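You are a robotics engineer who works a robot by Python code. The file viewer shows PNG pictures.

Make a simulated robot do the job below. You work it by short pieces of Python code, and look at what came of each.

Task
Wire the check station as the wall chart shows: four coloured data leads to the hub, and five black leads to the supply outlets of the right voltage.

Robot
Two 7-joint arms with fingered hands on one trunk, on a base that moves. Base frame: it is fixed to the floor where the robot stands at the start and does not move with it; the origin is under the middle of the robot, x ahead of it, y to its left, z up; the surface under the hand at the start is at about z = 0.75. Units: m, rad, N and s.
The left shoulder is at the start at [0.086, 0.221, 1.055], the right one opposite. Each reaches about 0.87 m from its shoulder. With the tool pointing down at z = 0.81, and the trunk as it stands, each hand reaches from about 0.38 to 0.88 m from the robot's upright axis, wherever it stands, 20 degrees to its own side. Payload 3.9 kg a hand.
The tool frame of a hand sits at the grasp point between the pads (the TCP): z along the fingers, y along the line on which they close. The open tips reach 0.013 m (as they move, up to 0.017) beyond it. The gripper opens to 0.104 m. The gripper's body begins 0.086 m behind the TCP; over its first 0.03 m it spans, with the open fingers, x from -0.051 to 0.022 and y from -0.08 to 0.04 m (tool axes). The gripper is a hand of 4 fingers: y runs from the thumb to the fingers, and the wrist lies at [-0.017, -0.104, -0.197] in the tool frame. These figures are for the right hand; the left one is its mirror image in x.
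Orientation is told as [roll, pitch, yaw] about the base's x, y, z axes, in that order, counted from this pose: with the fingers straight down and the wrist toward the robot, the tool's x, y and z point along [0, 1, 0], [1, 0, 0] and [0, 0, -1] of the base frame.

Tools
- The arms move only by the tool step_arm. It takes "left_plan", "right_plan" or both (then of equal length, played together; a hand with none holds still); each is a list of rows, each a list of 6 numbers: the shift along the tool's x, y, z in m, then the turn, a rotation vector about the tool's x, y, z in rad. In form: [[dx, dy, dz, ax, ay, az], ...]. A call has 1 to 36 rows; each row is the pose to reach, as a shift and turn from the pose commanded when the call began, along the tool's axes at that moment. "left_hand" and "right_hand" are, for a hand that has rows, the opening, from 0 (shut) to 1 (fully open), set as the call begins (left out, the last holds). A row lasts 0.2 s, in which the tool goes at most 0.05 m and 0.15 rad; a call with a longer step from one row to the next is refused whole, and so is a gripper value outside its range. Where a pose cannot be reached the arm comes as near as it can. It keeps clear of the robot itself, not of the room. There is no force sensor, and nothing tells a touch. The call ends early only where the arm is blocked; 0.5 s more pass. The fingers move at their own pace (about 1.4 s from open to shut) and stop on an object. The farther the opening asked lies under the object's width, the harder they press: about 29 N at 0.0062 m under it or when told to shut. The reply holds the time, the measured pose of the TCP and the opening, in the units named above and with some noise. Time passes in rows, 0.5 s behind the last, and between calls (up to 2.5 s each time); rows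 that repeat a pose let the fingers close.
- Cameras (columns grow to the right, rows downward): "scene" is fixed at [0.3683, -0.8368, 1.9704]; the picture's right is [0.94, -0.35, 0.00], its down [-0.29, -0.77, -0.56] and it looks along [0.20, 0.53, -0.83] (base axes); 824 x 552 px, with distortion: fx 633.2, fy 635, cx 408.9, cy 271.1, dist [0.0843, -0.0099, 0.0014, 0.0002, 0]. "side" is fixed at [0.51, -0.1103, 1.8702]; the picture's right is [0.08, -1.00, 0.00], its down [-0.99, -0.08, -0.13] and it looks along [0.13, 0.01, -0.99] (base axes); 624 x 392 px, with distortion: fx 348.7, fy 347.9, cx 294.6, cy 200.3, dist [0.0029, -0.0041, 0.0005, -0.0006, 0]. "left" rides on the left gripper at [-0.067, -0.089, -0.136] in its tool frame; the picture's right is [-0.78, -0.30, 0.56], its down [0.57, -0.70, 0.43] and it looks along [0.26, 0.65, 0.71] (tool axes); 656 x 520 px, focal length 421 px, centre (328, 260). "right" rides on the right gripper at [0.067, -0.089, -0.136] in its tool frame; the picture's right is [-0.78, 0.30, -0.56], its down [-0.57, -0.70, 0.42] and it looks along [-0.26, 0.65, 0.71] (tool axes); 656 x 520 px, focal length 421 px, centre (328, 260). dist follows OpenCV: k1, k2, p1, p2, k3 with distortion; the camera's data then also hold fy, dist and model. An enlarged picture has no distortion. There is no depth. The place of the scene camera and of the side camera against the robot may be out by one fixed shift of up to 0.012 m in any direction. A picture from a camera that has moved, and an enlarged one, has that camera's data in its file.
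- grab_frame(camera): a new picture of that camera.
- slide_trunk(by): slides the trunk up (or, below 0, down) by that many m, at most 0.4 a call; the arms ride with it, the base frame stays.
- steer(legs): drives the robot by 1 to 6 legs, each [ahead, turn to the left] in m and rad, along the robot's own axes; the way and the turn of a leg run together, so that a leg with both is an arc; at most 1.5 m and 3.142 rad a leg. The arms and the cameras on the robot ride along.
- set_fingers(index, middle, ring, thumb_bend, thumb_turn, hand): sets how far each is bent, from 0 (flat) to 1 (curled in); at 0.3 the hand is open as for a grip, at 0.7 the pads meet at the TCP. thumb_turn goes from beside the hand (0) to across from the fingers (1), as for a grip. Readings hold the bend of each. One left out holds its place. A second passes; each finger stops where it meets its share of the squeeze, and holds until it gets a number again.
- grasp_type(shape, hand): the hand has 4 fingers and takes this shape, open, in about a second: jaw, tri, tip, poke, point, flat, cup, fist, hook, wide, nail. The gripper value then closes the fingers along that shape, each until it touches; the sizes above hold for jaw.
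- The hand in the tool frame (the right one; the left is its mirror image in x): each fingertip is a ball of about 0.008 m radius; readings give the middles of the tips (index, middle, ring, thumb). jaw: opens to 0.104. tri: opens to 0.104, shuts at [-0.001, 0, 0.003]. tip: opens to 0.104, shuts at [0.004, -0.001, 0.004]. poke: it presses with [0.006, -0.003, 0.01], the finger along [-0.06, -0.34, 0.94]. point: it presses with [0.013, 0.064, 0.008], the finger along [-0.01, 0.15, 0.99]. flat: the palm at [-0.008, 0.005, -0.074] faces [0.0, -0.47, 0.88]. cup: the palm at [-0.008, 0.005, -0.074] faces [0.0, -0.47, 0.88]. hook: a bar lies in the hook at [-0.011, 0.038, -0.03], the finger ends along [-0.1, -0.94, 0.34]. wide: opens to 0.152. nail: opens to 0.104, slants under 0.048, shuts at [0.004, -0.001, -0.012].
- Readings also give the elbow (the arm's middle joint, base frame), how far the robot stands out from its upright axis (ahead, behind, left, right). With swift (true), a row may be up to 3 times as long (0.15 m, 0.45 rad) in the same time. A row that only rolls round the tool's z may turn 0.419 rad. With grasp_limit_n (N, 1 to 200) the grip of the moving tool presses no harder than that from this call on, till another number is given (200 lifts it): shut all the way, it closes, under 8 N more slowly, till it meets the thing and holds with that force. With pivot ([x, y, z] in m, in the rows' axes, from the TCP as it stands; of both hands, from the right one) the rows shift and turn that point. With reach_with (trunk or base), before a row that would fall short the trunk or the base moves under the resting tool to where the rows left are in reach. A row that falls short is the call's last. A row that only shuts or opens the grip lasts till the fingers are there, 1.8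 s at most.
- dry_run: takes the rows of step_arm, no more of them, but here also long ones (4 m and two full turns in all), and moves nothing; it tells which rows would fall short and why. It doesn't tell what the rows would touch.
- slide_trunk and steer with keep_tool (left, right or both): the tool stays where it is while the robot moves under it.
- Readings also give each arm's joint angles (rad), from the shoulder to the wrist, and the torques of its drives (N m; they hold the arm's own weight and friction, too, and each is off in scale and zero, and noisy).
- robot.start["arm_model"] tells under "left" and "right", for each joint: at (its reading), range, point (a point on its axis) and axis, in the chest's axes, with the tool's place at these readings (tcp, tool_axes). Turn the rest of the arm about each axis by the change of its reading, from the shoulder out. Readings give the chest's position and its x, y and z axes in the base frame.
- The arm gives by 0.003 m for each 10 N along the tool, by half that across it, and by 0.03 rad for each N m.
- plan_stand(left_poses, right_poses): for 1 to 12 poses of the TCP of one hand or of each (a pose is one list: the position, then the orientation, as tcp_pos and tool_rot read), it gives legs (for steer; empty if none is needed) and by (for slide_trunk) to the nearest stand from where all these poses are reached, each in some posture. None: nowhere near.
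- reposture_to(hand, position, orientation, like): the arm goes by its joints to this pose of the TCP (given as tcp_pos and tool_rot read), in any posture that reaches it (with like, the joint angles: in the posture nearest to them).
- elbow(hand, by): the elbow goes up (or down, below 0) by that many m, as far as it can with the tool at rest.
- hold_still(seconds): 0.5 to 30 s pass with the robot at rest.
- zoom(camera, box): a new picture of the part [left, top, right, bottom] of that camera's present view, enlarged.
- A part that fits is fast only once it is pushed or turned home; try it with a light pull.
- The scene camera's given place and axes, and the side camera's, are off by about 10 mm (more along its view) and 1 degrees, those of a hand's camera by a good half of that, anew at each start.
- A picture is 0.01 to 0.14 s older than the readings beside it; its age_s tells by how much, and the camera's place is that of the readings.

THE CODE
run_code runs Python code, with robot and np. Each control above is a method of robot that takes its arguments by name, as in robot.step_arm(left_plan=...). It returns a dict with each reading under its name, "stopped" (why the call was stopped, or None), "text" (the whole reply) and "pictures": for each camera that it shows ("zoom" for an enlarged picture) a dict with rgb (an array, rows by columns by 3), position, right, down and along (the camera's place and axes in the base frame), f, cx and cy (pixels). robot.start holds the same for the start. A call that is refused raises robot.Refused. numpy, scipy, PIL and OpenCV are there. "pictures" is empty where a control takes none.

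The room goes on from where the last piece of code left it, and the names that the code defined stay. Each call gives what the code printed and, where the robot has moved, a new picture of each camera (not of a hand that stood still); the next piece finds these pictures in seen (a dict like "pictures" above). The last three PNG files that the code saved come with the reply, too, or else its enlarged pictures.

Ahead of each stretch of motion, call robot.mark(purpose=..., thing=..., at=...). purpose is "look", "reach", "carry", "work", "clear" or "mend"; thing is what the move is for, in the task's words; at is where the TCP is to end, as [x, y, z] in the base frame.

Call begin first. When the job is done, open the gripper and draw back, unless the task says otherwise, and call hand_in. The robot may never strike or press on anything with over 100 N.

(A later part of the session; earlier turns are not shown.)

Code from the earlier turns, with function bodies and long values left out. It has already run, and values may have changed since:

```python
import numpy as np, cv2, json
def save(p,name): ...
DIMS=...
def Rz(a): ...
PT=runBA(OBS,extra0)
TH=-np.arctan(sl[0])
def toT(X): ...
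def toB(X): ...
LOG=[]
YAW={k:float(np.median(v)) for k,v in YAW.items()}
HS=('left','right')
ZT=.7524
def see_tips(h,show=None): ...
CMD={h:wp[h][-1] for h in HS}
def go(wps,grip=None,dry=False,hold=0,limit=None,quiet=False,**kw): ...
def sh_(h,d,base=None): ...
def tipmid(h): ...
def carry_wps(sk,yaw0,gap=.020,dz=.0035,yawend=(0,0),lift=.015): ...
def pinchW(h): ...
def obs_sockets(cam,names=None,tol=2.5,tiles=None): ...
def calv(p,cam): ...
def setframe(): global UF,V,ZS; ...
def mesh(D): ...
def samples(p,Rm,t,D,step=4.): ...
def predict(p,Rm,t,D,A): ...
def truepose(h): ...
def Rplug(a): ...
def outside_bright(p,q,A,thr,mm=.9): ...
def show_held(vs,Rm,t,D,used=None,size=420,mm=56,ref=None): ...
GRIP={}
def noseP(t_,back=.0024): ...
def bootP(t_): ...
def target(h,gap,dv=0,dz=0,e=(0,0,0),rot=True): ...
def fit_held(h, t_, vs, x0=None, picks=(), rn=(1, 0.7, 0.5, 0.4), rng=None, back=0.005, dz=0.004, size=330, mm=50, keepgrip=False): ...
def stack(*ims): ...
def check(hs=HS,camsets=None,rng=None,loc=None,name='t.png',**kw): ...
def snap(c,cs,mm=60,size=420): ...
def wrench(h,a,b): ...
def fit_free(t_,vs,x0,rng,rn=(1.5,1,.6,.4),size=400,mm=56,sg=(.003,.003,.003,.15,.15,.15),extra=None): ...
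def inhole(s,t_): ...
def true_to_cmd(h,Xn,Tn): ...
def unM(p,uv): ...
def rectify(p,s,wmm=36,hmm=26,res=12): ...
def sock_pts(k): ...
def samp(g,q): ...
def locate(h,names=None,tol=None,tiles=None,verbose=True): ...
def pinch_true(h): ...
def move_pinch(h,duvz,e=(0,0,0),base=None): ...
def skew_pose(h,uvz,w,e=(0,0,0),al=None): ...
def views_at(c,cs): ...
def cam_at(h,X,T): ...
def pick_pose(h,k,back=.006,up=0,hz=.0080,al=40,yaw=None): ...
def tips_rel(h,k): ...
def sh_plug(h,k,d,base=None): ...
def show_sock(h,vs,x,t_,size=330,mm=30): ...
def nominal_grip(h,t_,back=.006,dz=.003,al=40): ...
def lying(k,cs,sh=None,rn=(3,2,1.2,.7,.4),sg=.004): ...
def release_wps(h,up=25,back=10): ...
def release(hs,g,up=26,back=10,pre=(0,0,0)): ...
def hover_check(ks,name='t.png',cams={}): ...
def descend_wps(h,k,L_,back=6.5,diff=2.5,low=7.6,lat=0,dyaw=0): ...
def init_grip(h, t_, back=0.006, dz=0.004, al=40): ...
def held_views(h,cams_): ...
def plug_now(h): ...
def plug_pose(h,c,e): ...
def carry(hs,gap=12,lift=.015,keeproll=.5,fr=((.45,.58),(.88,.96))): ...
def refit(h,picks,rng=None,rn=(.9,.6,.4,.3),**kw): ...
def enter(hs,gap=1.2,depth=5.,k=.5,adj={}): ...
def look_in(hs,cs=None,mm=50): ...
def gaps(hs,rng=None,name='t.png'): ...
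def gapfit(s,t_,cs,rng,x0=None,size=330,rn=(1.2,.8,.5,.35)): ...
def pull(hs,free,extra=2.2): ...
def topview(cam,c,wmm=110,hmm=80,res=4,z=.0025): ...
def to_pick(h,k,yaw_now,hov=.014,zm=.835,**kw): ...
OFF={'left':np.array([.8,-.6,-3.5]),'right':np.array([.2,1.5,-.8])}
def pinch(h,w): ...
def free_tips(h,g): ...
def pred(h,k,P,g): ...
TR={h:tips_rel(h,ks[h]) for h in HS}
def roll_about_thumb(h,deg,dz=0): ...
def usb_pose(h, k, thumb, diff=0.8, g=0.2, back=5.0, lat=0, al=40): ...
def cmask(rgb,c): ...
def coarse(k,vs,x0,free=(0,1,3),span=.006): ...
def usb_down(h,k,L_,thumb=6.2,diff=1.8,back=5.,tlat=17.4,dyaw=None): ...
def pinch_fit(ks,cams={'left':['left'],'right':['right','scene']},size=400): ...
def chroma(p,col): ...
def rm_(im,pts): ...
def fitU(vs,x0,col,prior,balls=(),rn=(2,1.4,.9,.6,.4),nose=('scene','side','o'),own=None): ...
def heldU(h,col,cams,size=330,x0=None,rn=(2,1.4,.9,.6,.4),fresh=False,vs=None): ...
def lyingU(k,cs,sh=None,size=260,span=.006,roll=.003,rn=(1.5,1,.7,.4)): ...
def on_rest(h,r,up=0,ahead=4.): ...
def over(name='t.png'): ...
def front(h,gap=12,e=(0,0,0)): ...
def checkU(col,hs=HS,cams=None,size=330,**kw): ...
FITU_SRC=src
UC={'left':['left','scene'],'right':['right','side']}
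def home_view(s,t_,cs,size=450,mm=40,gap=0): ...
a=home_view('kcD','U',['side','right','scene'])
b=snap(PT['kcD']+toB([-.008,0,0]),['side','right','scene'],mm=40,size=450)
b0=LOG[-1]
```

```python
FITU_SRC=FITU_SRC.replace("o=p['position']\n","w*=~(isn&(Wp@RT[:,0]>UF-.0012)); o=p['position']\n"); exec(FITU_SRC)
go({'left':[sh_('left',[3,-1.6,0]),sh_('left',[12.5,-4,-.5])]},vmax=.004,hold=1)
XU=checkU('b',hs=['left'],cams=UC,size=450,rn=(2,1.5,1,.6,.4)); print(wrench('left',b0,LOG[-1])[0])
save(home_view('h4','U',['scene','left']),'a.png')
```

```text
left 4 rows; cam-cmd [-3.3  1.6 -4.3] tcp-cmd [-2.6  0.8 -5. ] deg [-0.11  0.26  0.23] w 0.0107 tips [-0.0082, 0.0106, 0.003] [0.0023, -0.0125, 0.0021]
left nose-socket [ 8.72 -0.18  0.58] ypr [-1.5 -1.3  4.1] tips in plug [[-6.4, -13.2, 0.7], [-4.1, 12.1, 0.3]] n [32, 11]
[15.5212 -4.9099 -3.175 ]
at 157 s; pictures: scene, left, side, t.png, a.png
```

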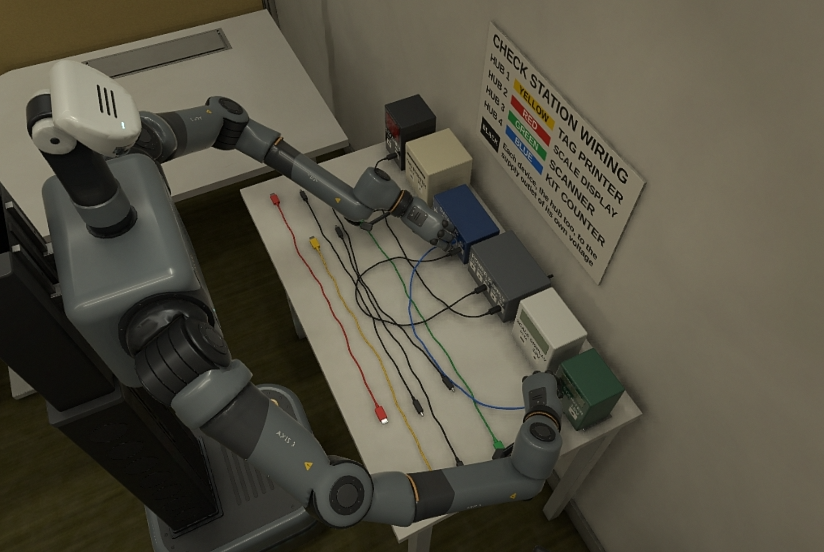

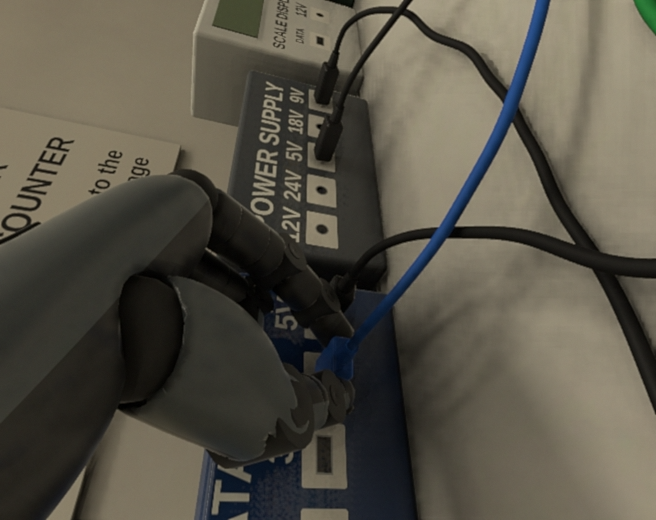

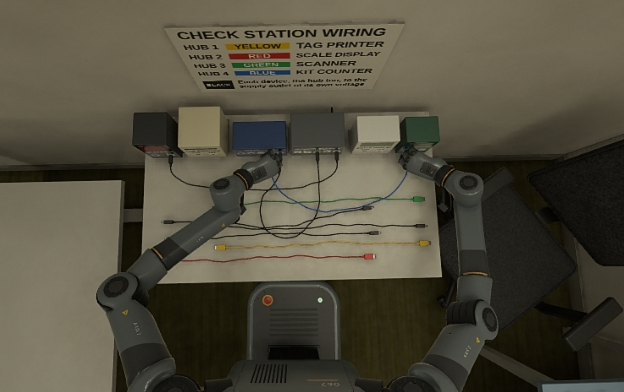

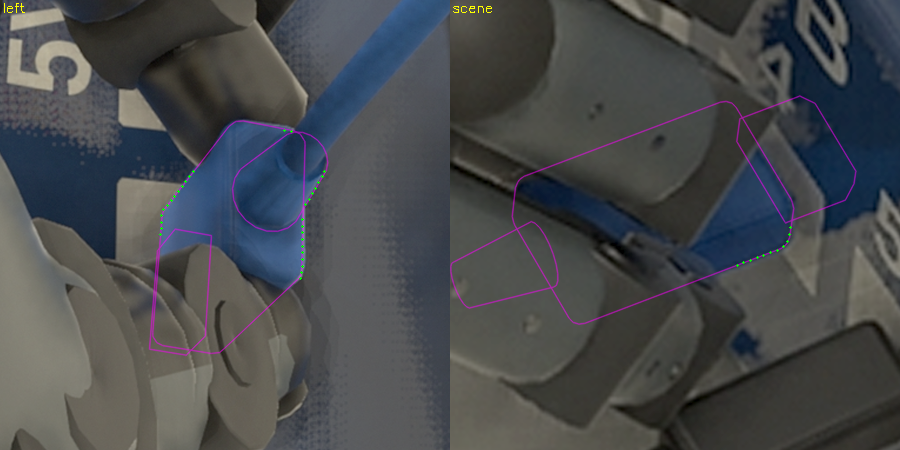

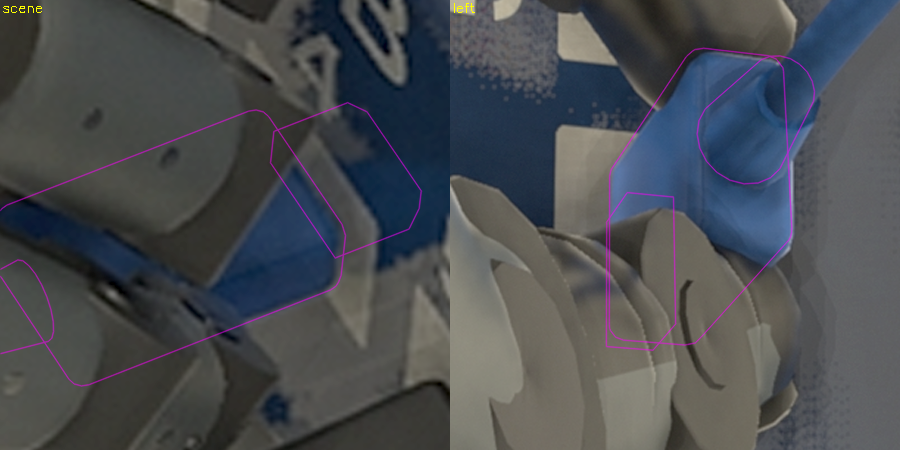

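```python
robot.mark(purpose='work',thing='press the blue plug home in hub port 4 and try it with a light pull',at=CMD['left'][0].tolist())
go({'left':[sh_('left',[1.8,-.3,.3]),sh_('left',[1.8,-.3,.3]),sh_('left',[-7,1.5,0])]},vmax=.005)
XU=checkU('b',cams=UC,size=330,rn=(1.5,1,.6,.4))
for h in HS: print(h,wrench(h,b0,LOG[-1])[0])
save(home_view('h4','U',['scene','left']),'a.png')
for k in ('gL','gR'):
    sh=[]; lyingU(k,['scene','side'],sh,300,span=.01); globals()['im_'+k]=sh[0]
save(stack(im_gL,im_gR),'b.png')
```

```text
left 4 rows; cam-cmd [ 2.  -0.6 -3.6] tcp-cmd [ 2.   0.1 -3.8] deg [-0.2  -0.08  0.3 ] w 0.0094 tips [-0.008, 0.0117, 0.0039] [0.0027, -0.0112, 0.0018]
left nose-socket [8.57 0.03 0.34] ypr [-0.9  0.5  4.5] tips in plug [[-7.4, -13.1, 0.2], [-5.4, 12.2, 0.8]] n [27, 12]
right nose-socket [8.75 0.43 0.07] ypr [ 0.9 -1.1 -1.2] tips in plug [[-7.2, 10.5, -2.3], [-4.8, -10.8, -0.8]] n [27, 5]
left [-0.4992 -2.2094 -1.2546]
right [ 1.725   1.0826 -1.4257]
gL [0.634  0.0725 0.7552] shift [-11.7  -8.2  -0.1] ypr [99.1  0.   0. ] n [23, 16]
gR [ 0.6465 -0.5677  0.7551] shift [ 0.7 -3.9 -0.2] ypr [-91.4   0.    4.7] n [97, 103]
at 159 s; pictures: scene, side, t.png, a.png, b.png
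```

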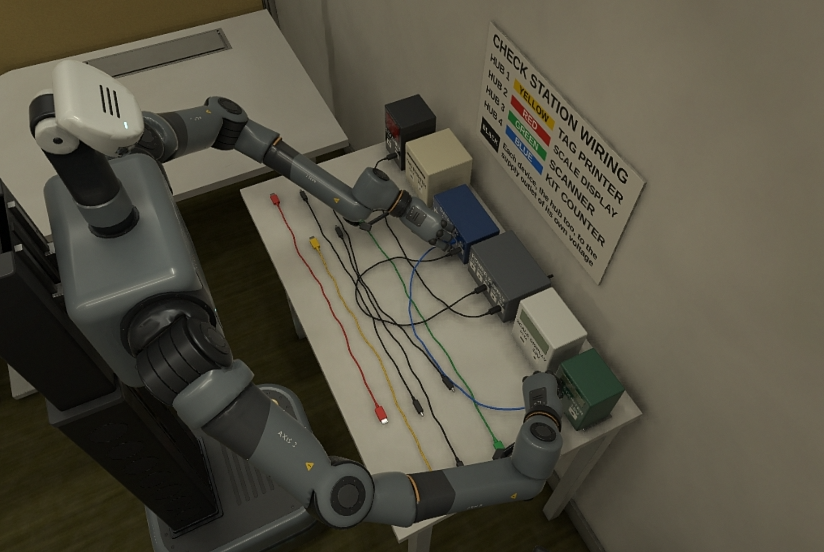

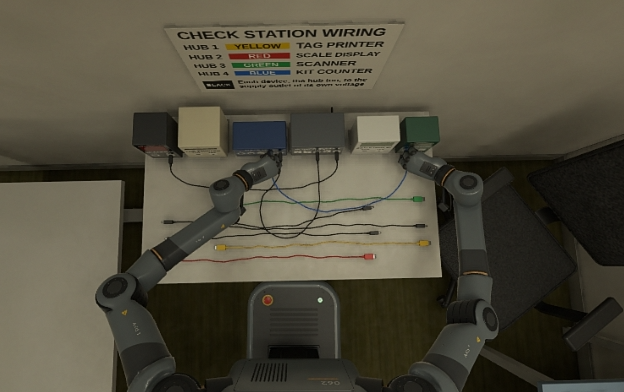

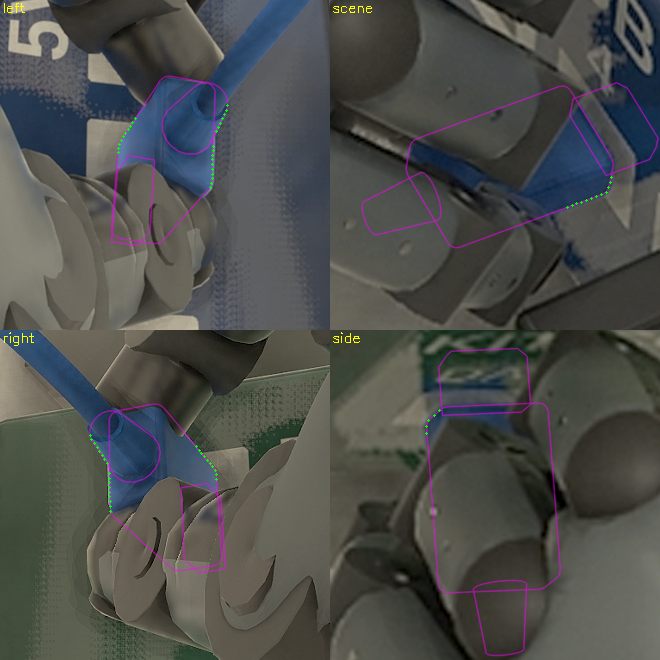

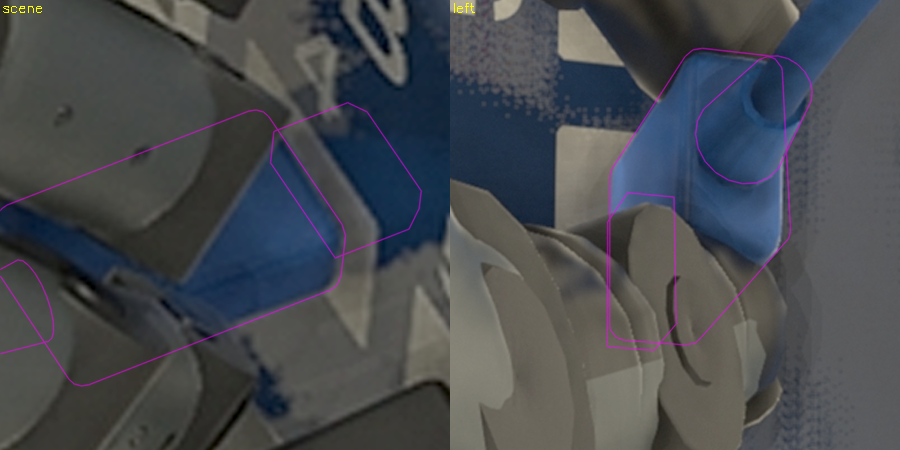

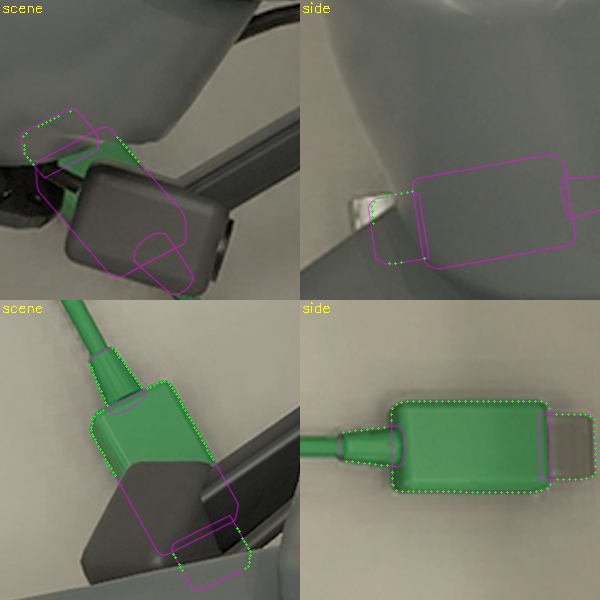

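```python
def release(hs,g,up=26,back=10,pre={}):
    wp={}
    for h in hs:
        p=np.array(pre.get(h,(0,0,0)),float); wp[h]=[sh_(h,p),sh_(h,p+[-1,0,1.5]),sh_(h,p+[-back,0,up])]
    robot.mark(purpose='clear',thing='the plugged-in lead',at=wp[hs[0]][-1][0].tolist())
    return go(wp,grip={h:g for h in hs},vmax=.014,ease=False)
release(HS,.2,up=28,back=16,pre={'left':(1,1,0),'right':(1,0,0)})
for h in HS: locate(h,verbose=False)
def gapU(s,col,cs,size=330):
    vs=views_at(PT[s]+toB([-.014,0,0]),cs); x0=np.hstack([PT[s]+toB([-.014,0,0]),0,0,0]); f=inhole(s,'U')
    x,used=fitU(vs,x0,col,lambda x:np.hstack([(x-x0)/np.array([.002,.002,.002,.08,.08,.1])*.2,f(x)]),rn=(1.2,.8,.5,.35))
    print(s,'gap mm %.2f'%(-(toT(x[:3]+Rplug(x[3:])@[.0137,0,0])-toT(PT[s]))[0]*1000),'angles',np.round(np.degrees(x[3:]),1),[len(u) for u in used.values()])
    return show_held(vs,Rplug(x[3:]),x[:3],DIMS['U'],used,size=size,mm=50)
save(stack(gapU('h4','b',['left','scene','side']),gapU('kcD','b',['right','scene','side'])),'t.png')
```

```text
left 5 rows; cam-cmd [ 0.3 -0.3 -1.8] tcp-cmd [ 0.6  0.7 -3.6] deg [-0.1   0.02  0.29] w 0.0222 tips [-0.0079, 0.0166, 0.0038] [0.0011, -0.0197, 0.0017]
right 5 rows; cam-cmd [-0.3  0.7 -1.8] tcp-cmd [ 0.2  0.2 -2.4] deg [-0.01 -0.64  0.05] w 0.0204 tips [0.0081, 0.0168, 0.005] [-0.0013, -0.0184, 0.0018]
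h4 gap mm 0.45 angles [-0.5 -1.1  2.5] [24, 22, 4]
kcD gap mm 0.62 angles [-0.8 -2.7 -1.9] [17, 13, 15]
at 161 s; pictures: scene, right, left, side, t.png
```

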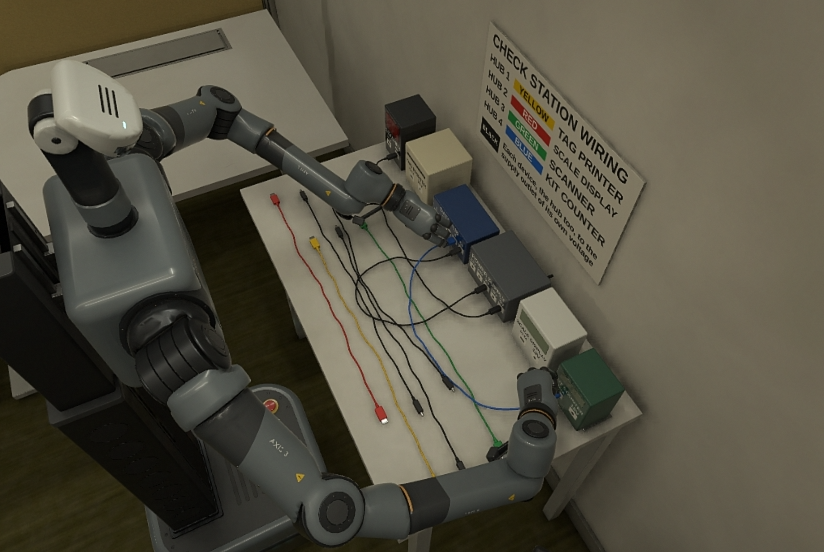

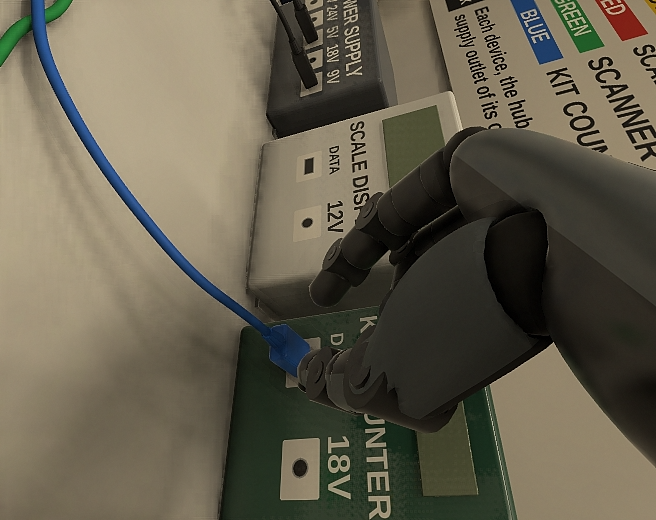

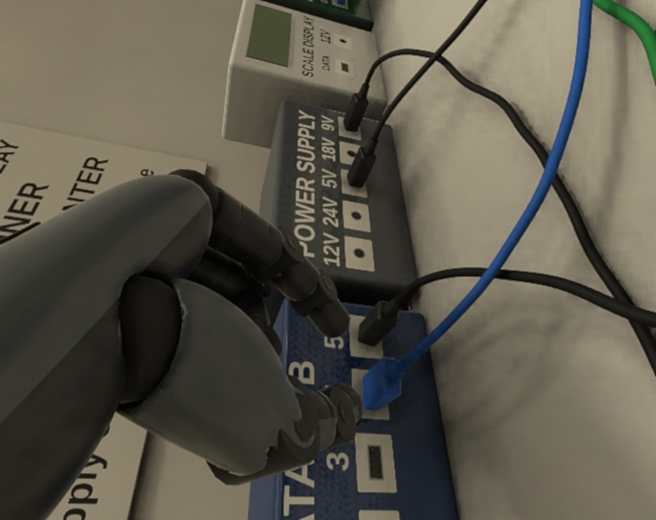

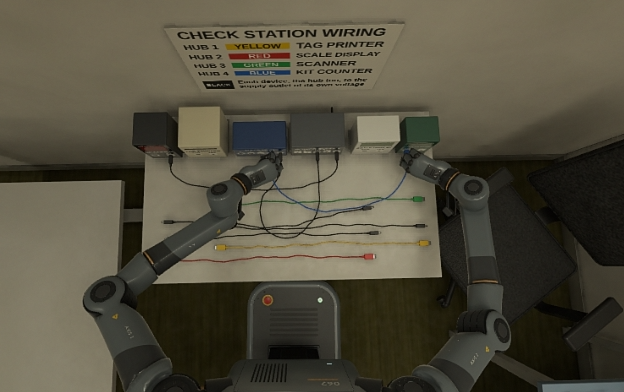

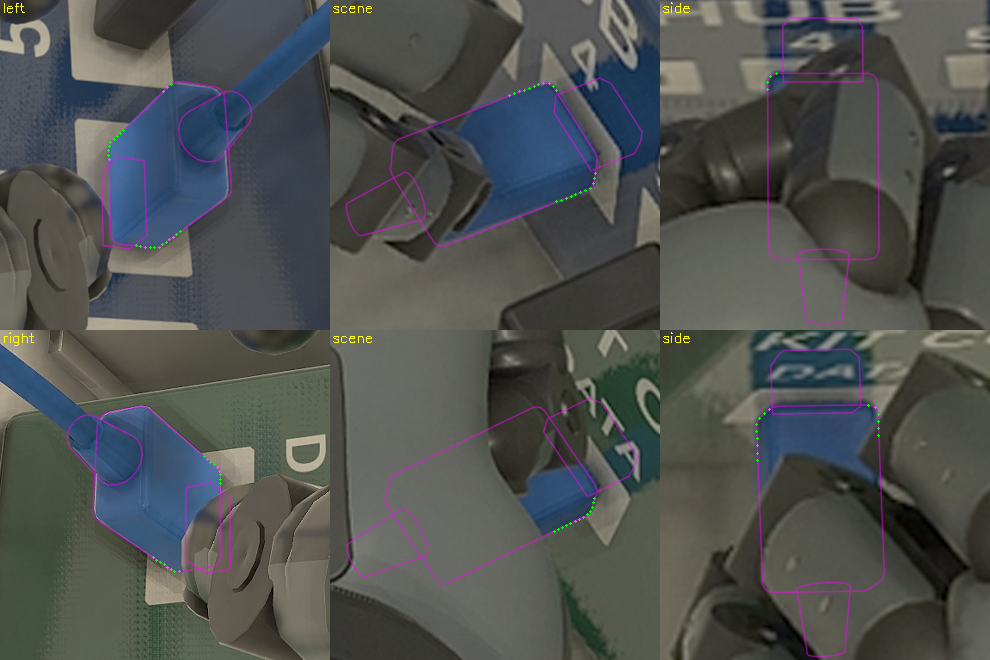

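```python
OFFP={'left':np.array([0,-.3,-3.1]),'right':np.array([.5,.3,-.5])}; OFFS={'left':np.array([1,-.5,-3.3]),'right':np.array([.5,.3,-.2])}
def to_usb(h,k,yaw_now=0,zm=.828,thumb=20,**kw):
    X,T=CMD[h]; p0=toT(X+T@tipmid(h)); p1=toT(PT[k]); y1=np.degrees(YAW[k]-TH)
    pm=(p0+p1)/2; pm[0]=min(pm[0],.715); pm[2]=zm
    return [skew_pose(h,pm,.0166,((yaw_now+y1)/2,0,0),np.radians(40)),usb_pose(h,k,thumb+20,**kw),usb_pose(h,k,thumb,**kw)]
for h in HS: OFF[h]=OFFP[h].copy()
PT['gL']=toB([.633,.079,ZT+.00435]); YAW['gL']=TH+np.radians(96); YAW['gR']=TH+np.radians(-90.5)
ks=dict(left='gL',right='gR'); sk=dict(left='scD',right='h3'); GRIP.clear()
wp={h:to_usb(h,ks[h],diff=1.2,back=6.5) for h in HS}
robot.mark(purpose='reach',thing='green data lead, both plugs',at=wp['left'][-1][0].tolist())
go(wp,vmax=.04)
def hoverU(ks,cams={'left':['left'],'right':['right','scene']},span=.006):
    sh=[]
    for h,k in ks.items():
        locate(h); lyingU(k,cams[h],sh,330,span=span); TR[h]=tips_rel(h,k)
    save(np.hstack(sh),'t.png')
hoverU(ks)
```

```text
left 19 rows; cam-cmd [-0.5 -0.9 -2.8] tcp-cmd [-0.   0.2 -4.3] deg [-0.36  0.08  0.06] w 0.0222 tips [-0.0079, 0.0166, 0.0038] [0.0011, -0.0197, 0.0017]
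right 19 rows; cam-cmd [ 0.9  2.3 -0.3] tcp-cmd [ 0.9  1.8 -0.9] deg [ 0.03 -0.35  0.29] w 0.0204 tips [0.0081, 0.0168, 0.005] [-0.0013, -0.0184, 0.0018]
left located scP:31/0.08 prD:24/0.03 prP:20/0.12 shift [ 0.18  0.94 -0.3 ] mrad [ 0.1 -1.   0.3]
gL [0.6332 0.0763 0.7551] shift [ 0.2 -2.7 -0.2] ypr [96.6  0.   0. ] n [63]
left tips seen [-0.0084  0.0173  0.0036] [-0.0002 -0.0194  0.0022] read [-0.0079  0.0166  0.0038] [ 0.0011 -0.0197  0.0017]
left tips (fwd,left,height) [[-2.4, -18.5, 21.6], [-5.2, 19.0, 21.4]] mid [-3.8  0.2 21.5] true-cmd [-0.3  0.1 -3. ]
right located kcD:35/0.04 kcP:76/0.05 shift [-0.37 -1.49 -0.71] mrad [-1.1 -0.4  0.2]
gR [ 0.6464 -0.5675  0.7557] shift [-0.1  0.2  0.4] ypr [-91.3  -0.1   0. ] n [64, 92]
right tips seen [0.0075 0.0176 0.0041] [-0.001  -0.0187  0.0021] read [0.0081 0.0168 0.005 ] [-0.0013 -0.0184  0.0018]
right tips (fwd,left,height) [[-6.2, 18.7, 20.6], [-7.4, -18.6, 20.4]] mid [-6.8  0.  20.5] true-cmd [ 0.4  0.8 -1.1]
at 166 s; pictures: scene, right, left, side, t.png
```

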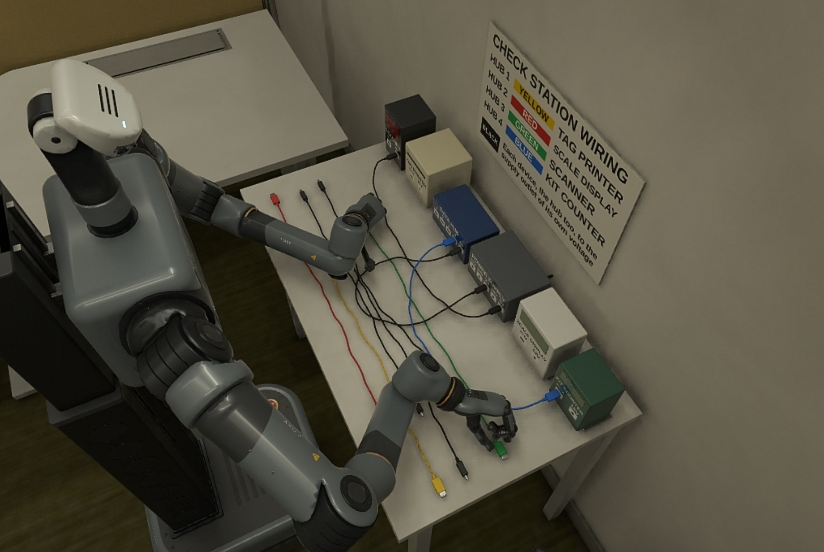

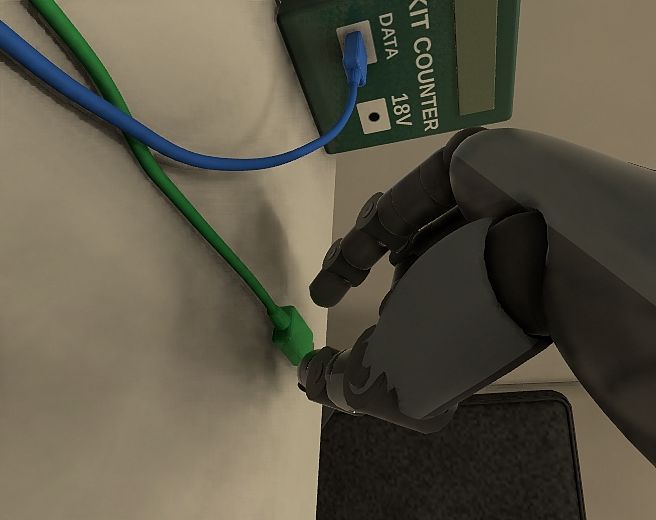

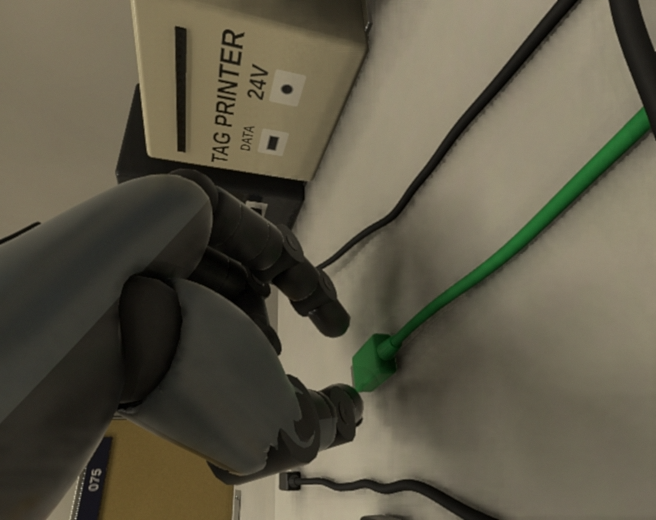

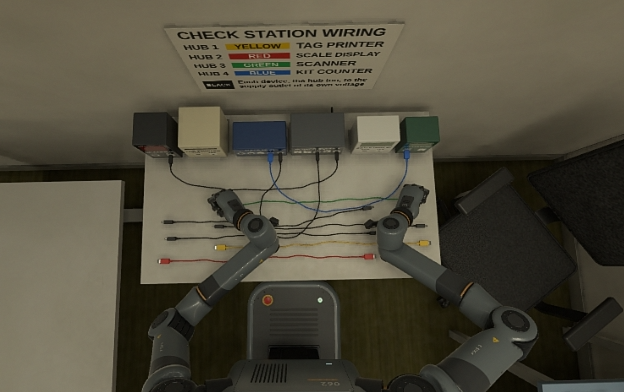

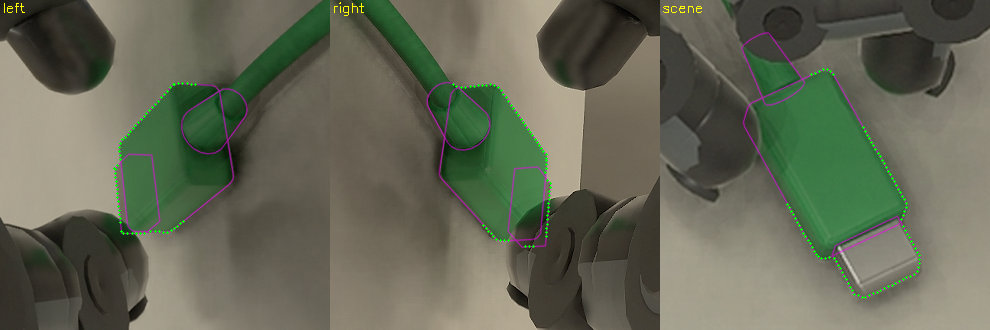

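```python
b0=LOG[-1]
wp={'left':usb_down('left','gL',TR['left'],thumb=6.8,diff=0,back=6,tlat=18.3),'right':usb_down('right','gR',TR['right'],thumb=6.6,diff=.2,back=8,tlat=18.3)}
go(wp,vmax=.007)
hoverU(ks,span=0)
for h in HS: print(h,wrench(h,b0,LOG[-1])[0])
```

```text
left dyaw -1.8 roll 0.3 move [ -1.6  -0.7 -14.6]
right dyaw -0.6 roll -0.0 move [ -1.4   0.3 -13.8]
left 3 rows; cam-cmd [0.4 0.2 0. ] tcp-cmd [0.5 0.2 0. ] deg [-0.19 -0.24  0.14] w 0.0205 tips [-0.008, 0.0188, 0.0035] [0.0012, -0.0179, 0.0029]
right 3 rows; cam-cmd [0.9 2.2 1.1] tcp-cmd [1.3 1.6 1.9] deg [ 0.01 -0.46  0.04] w 0.0196 tips [0.0081, 0.0168, 0.005] [-0.0018, -0.0182, 0.0024]
left located prD:24/0.02 prP:20/0.10 shift [-0.09  0.06  0.14] mrad [-0.1 -0.2 -0.1]
gL [0.6339 0.0769 0.7553] shift [ 0.6  0.5 -0. ] ypr [96.7  0.  -0. ] n [50]
left tips seen [-0.0083  0.018   0.0042] [ 0.0006 -0.0179  0.0032] read [-0.008   0.0188  0.0035] [ 0.0012 -0.0179  0.0029]
left tips (fwd,left,height) [[-4.9, -19.8, 9.8], [-5.6, 17.2, 9.8]] mid [-5.3 -1.3  9.8] true-cmd [0.3 0.3 0.2]
right located kcD:35/0.05 kcP:69/0.04 shift [ 0.3  -0.85  0.23] mrad [-0.2 -0.2  0.1]
gR [ 0.6464 -0.5675  0.7555] shift [0.  0.  0.1] ypr [-90.8  -0.    0. ] n [52, 73]
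right tips seen [0.0075 0.0176 0.0041] [-0.0023 -0.019   0.0026] read [0.0081 0.0168 0.005 ] [-0.0018 -0.0182  0.0024]
right tips (fwd,left,height) [[-7.5, 19.8, 9.2], [-8.4, -18.1, 9.3]] mid [-8.   0.9  9.2] true-cmd [1.2 1.3 1.3]
left [-0.6723 -0.0804 -4.1804]
right [ 0.9133 -0.2871 -5.7373]
at 167 s; pictures: scene, right, left, side, t.png
```

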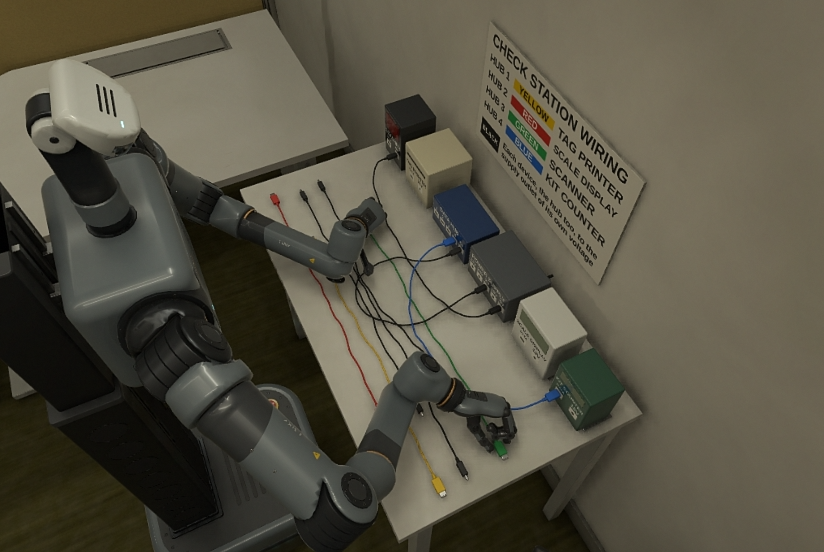

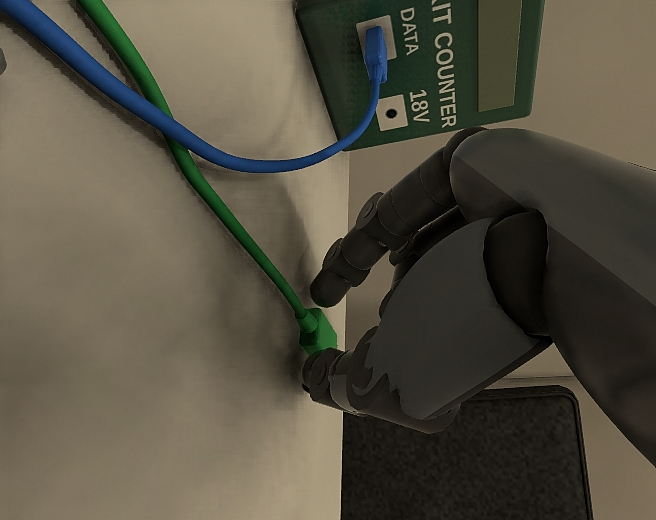

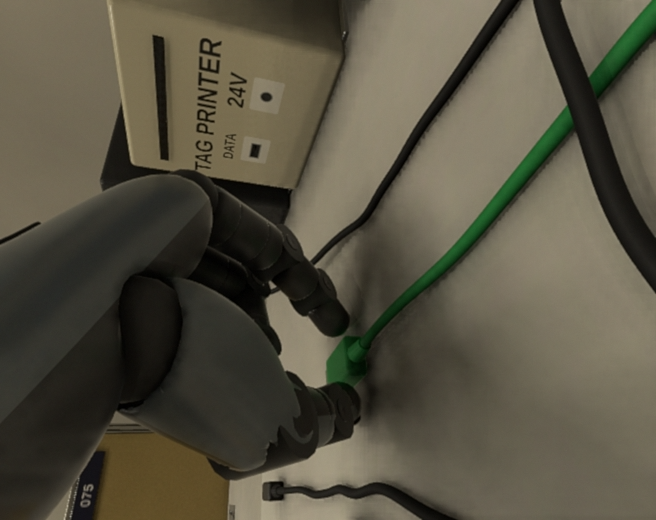

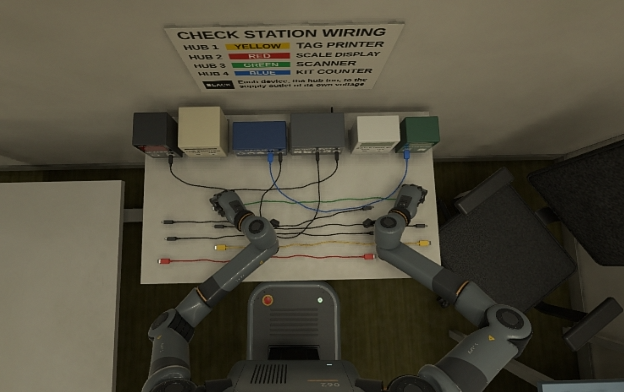

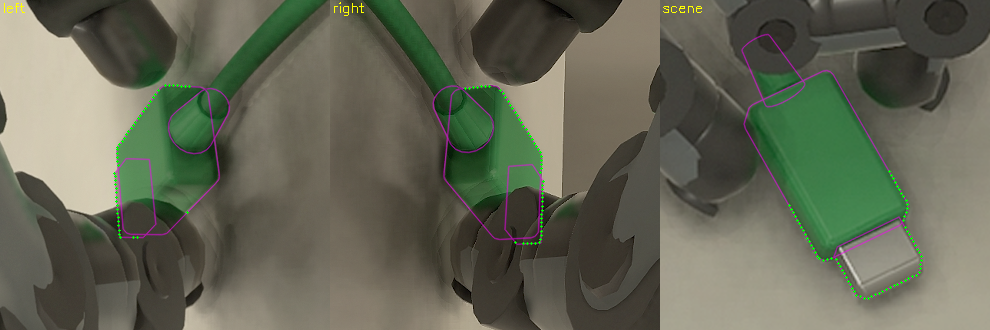

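```python
go({h:[CMD[h]] for h in HS},grip={h:0 for h in HS},limit=5,hold=1)
PC={'left':['left'],'right':['right','scene']}
XU=checkU('g',cams=PC,fresh=True)
for h in HS: tips_rel(h,ks[h]); print(h,wrench(h,b0,LOG[-1])[0])
sh=[]; lying('k4R',['scene','side'],sh); save(sh[0],'a.png')
```

```text
left 2 rows; cam-cmd [1.3 0.2 0.2] tcp-cmd [ 0.7  0.4 -0.8] deg [-0.24 -0.63  0.08] w 0.01 tips [-0.0077, 0.0125, 0.0051] [0.0008, -0.0138, 0.003]
right 2 rows; cam-cmd [0.3 1.2 2.1] tcp-cmd [2.1 0.9 2. ] deg [-0.03 -0.73  0.01] w 0.0124 tips [0.0077, 0.0126, 0.0044] [-0.002, -0.0153, 0.0026]
left nose-socket [-166.78 -170.01  -36.14] ypr [95.7 -0.2  0.7] tips in plug [[-6.4, -11.9, 4.7], [-6.8, 15.8, 6.4]] n [34]
right nose-socket [-153.77 -526.67  -35.51] ypr [-89.4   0.3  -1.1] tips in plug [[-8.0, 14.9, 4.1], [-8.1, -14.6, 5.4]] n [38, 75]
left tips seen [-0.0094  0.0124  0.0059] [ 0.0003 -0.0144  0.0036] read [-0.0077  0.0125  0.0051] [ 0.0008 -0.0138  0.003 ]
left tips (fwd,left,height) [[-5.9, -15.6, 7.2], [-5.2, 12.9, 10.1]] mid [-5.5 -1.4  8.7] true-cmd [1.2 0.2 0.5]
left [-3.0263 -0.8431 -5.6905]
right tips seen [0.0069 0.013  0.0037] [-0.0018 -0.0156  0.0029] read [0.0077 0.0126 0.0044] [-0.002  -0.0153  0.0026]
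right tips (fwd,left,height) [[-8.3, 16.0, 9.0], [-8.0, -14.0, 9.3]] mid [-8.1  1.   9.2] true-cmd [1.9 1.4 1.3]
right [-0.0204 -0.4066 -5.1645]
k4R [ 0.5598 -0.5695  0.7559] shift [ 0.1 -0.1 -0.7] yaw -91.0
at 168 s; pictures: scene, right, left, side, t.png, a.png
```

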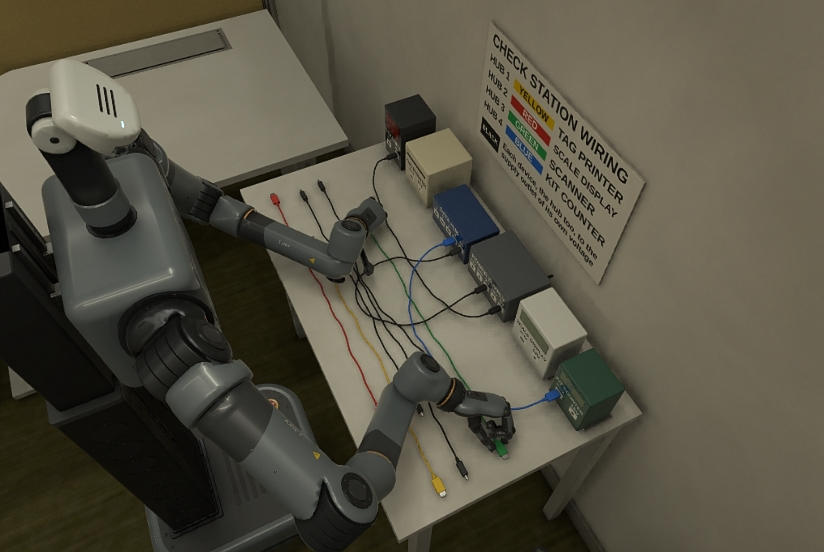

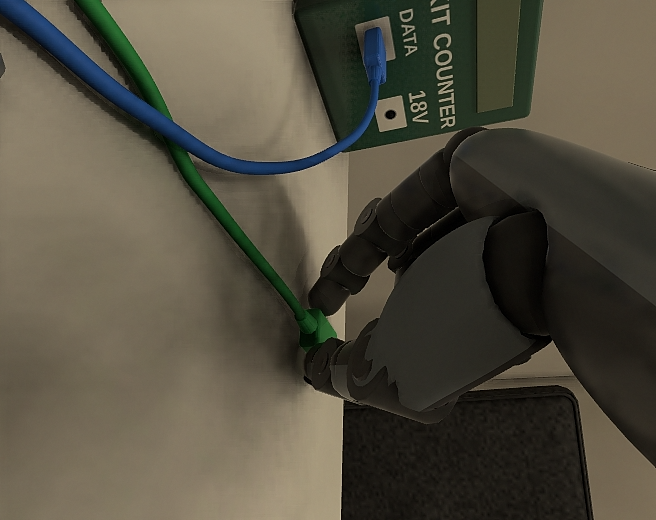

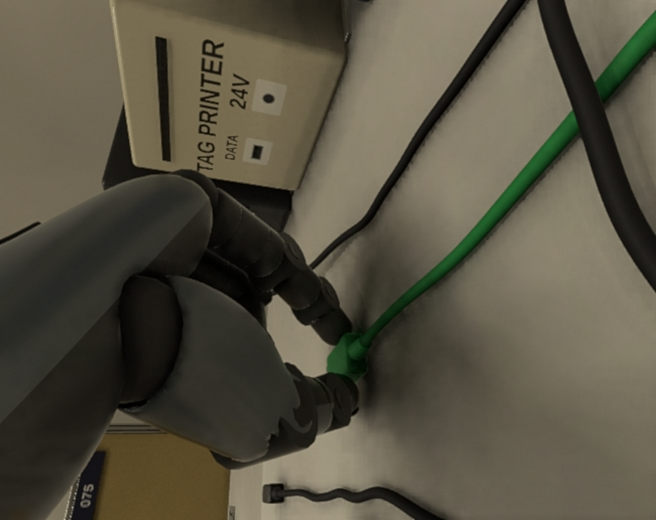

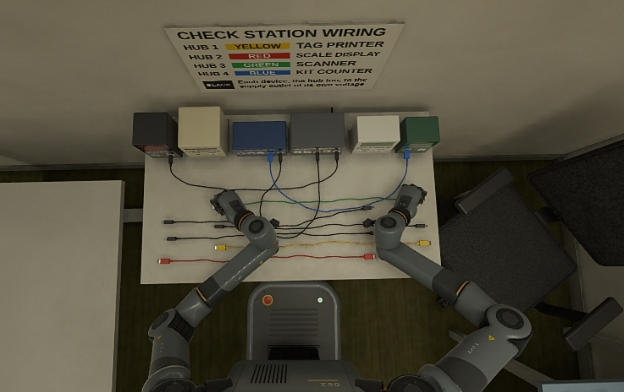

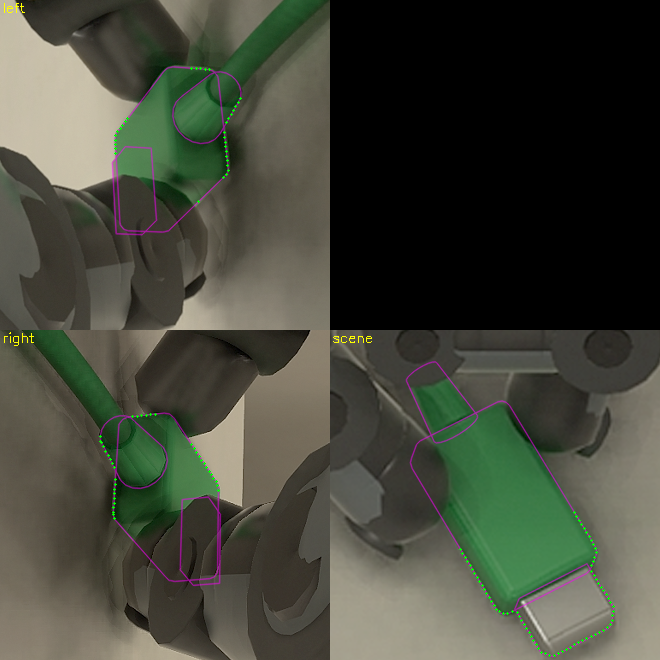

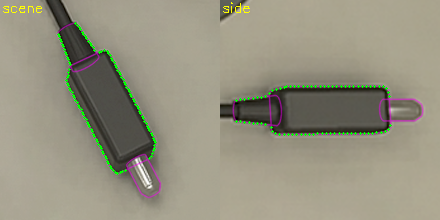

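```python
RS=dict(left='k4L',right='k4R')
def to_rest(RS,ahead,up=3.5,vmax=.012):
    wp={}
    for h,r in RS.items():
        c,e=plug_now(h); E=on_rest(h,r,up,ahead=ahead[h]); c1=toT(PT[r]+Rz(YAW[r])@[ahead[h]/1000,0,0]); s=1 if h=='left' else -1; y1=np.degrees(YAW[r]-TH)
        m=c+(c1-c)*.3
        wp[h]=[plug_pose(h,[c[0],c[1]-s*.001,ZT+.011],e),plug_pose(h,[m[0],m[1]-s*.002,ZT+.0205],[e[0]*.7+y1*.3,e[1]/2,e[2]/2]),E]
    go(wp,vmax=vmax)
def rest_check(RS,col,cams=PC,init=False):
    ims=[]
    for h in HS: locate(h,verbose=False)
    for h,r in RS.items():
        x0=None
        if init: x0=XU[h].copy(); x0[2]=ZT+.01555; x0[4:]=0
        XU[h],im=heldU(h,col,cams[h],x0=x0); ims.append(im); x=XU[h]
        print(h,'on rest (fwd,left)',np.round(((x[:3]-PT[r])@Rz(YAW[r]))[:2]*1000,1),'above',round((x[2]-ZT)*1000-15.55,1),'F',np.round(wrench(h,b0,LOG[-1])[0],1))
    save(np.hstack(ims),'t.png')
robot.mark(purpose='carry',thing='green data lead: rest the flat plugs on the black plugs for a deeper grip',at=on_rest('left','k4L',3.5)[0].tolist())
to_rest(RS,dict(left=-3,right=-1))
rest_check(RS,'g')
```

```text
left 11 rows; cam-cmd [-0.3 -0.6 -1.7] tcp-cmd [ 0.4 -0.  -3.8] deg [-0.18  0.22  0.31] w 0.0091 tips [-0.0067, 0.0066, 0.0027] [0.0002, -0.0101, 0.0022]
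right 11 rows; cam-cmd [ 0.9  1.8 -2.1] tcp-cmd [ 0.9  1.5 -2.1] deg [-0.02 -0.1  -0.08] w 0.0115 tips [0.0077, 0.0126, 0.0044] [-0.002, -0.0153, 0.0026]
left nose-socket [-230.4  -178.01  -24.86] ypr [84.3  3.3 -1.6] tips in plug [[-6.2, -9.2, 8.8], [-6.4, 8.8, 10.8]] n [7]
left on rest (fwd,left) [-4.8  3.1] above 0.9 F [-2.9  0.  -2.1]
right nose-socket [-242.38 -527.3   -22.68] ypr [-93.1  -0.7   3. ] tips in plug [[-9.1, 15.0, 3.9], [-8.1, -14.4, 6.6]] n [35, 67]
right on rest (fwd,left) [-1.5  0.1] above 1.5 F [-3.7  0.4  0.9]
at 171 s; pictures: scene, right, left, side, t.png
```

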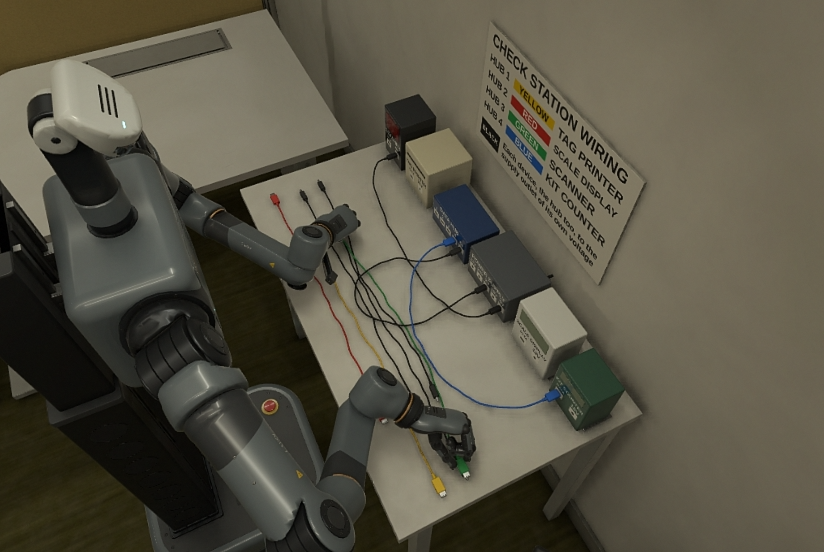

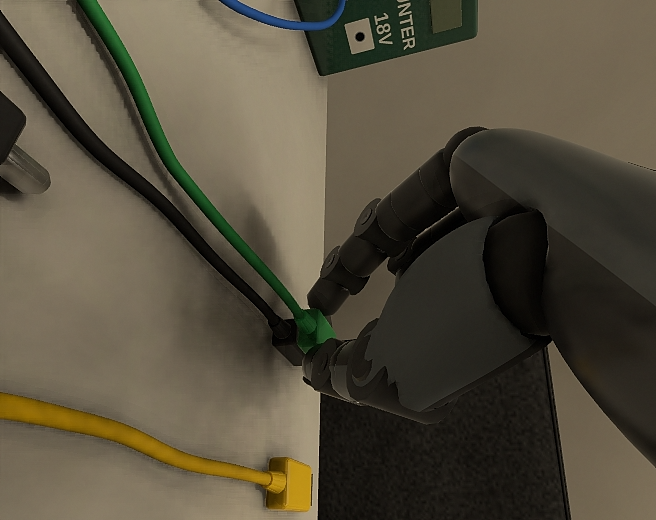

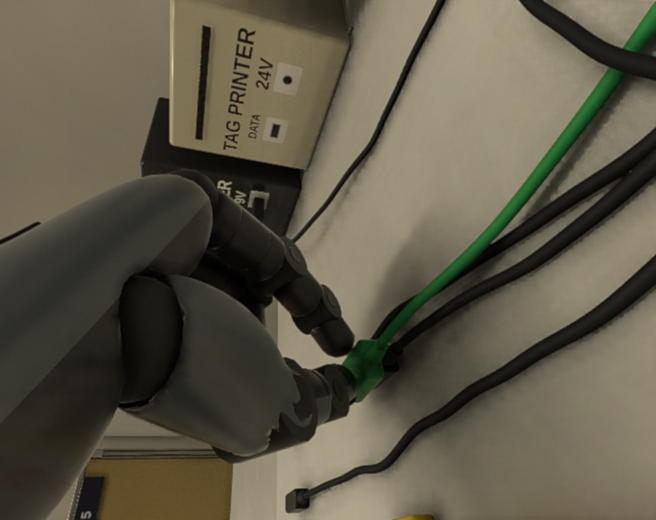

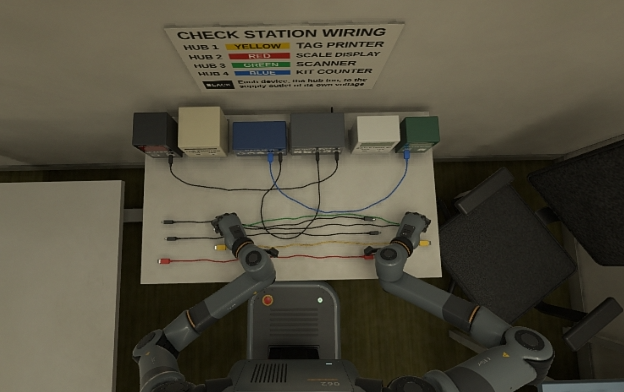

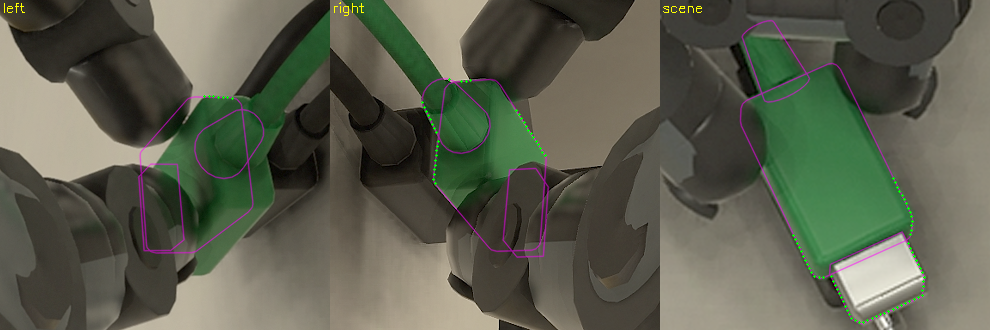

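```python
h='left'; X,T=truepose(h); tp=np.array(see_tips(h))@T.T+X; print('tips',np.round((tp-PT['k4L'])@Rz(YAW['k4L'])*1000,1),(tp[:,2]-ZT)*1000)
c=PT['k4L']+[0,0,.008]; vs=views_at(c,['left','side','scene'])
ims=[]
for r0 in (-.3,-.6):
    x0=np.hstack([PT['k4L']+Rz(YAW['k4L'])@[-.005,.005,.008],np.radians(85),0,r0])
    x0=coarse('gL',vs[:1],x0,free=(0,2,3,4,5),span=.004)
    x,used=fitU(vs[:1],x0,'g',lambda x:(x-x0)/np.array([.003,.002,.003,.15,.15,.3])*.2,balls=list(tp),own='left')
    print(np.round((x[:3]-PT['k4L'])@Rz(YAW['k4L'])*1000,1),(x[2]-ZT)*1000,np.degrees(x[3:]),np.round((tp-x[:3])@Rplug(x[3:])*1000,1))
    ims.append(show_held(vs,Rplug(x[3:]),x[:3],DIMS['U'],used,size=440,mm=60))
save(stack(*ims),'t.png')
```

```text
left tips seen [-0.0076  0.0075  0.0025] [-0.0005 -0.0106  0.0028] read [-0.0067  0.0066  0.0027] [ 0.0002 -0.0101  0.0022]
tips [[-11.6  -6.9  21.5]
 [-10.   12.4  22.2]] [26.1811 26.8647]
[1.1 0.2 5. ] 9.627862050979541 [117.8744 -20.492  -45.8605] [[ -7.8 -14.8  14.3]
 [  2.5  -1.3  23.7]]
[1.1 0.2 5. ] 9.627862050979541 [117.8744 -20.492  -45.8605] [[ -7.8 -14.8  14.3]
 [  2.5  -1.3  23.7]]
at 171 s; pictures: t.png
```

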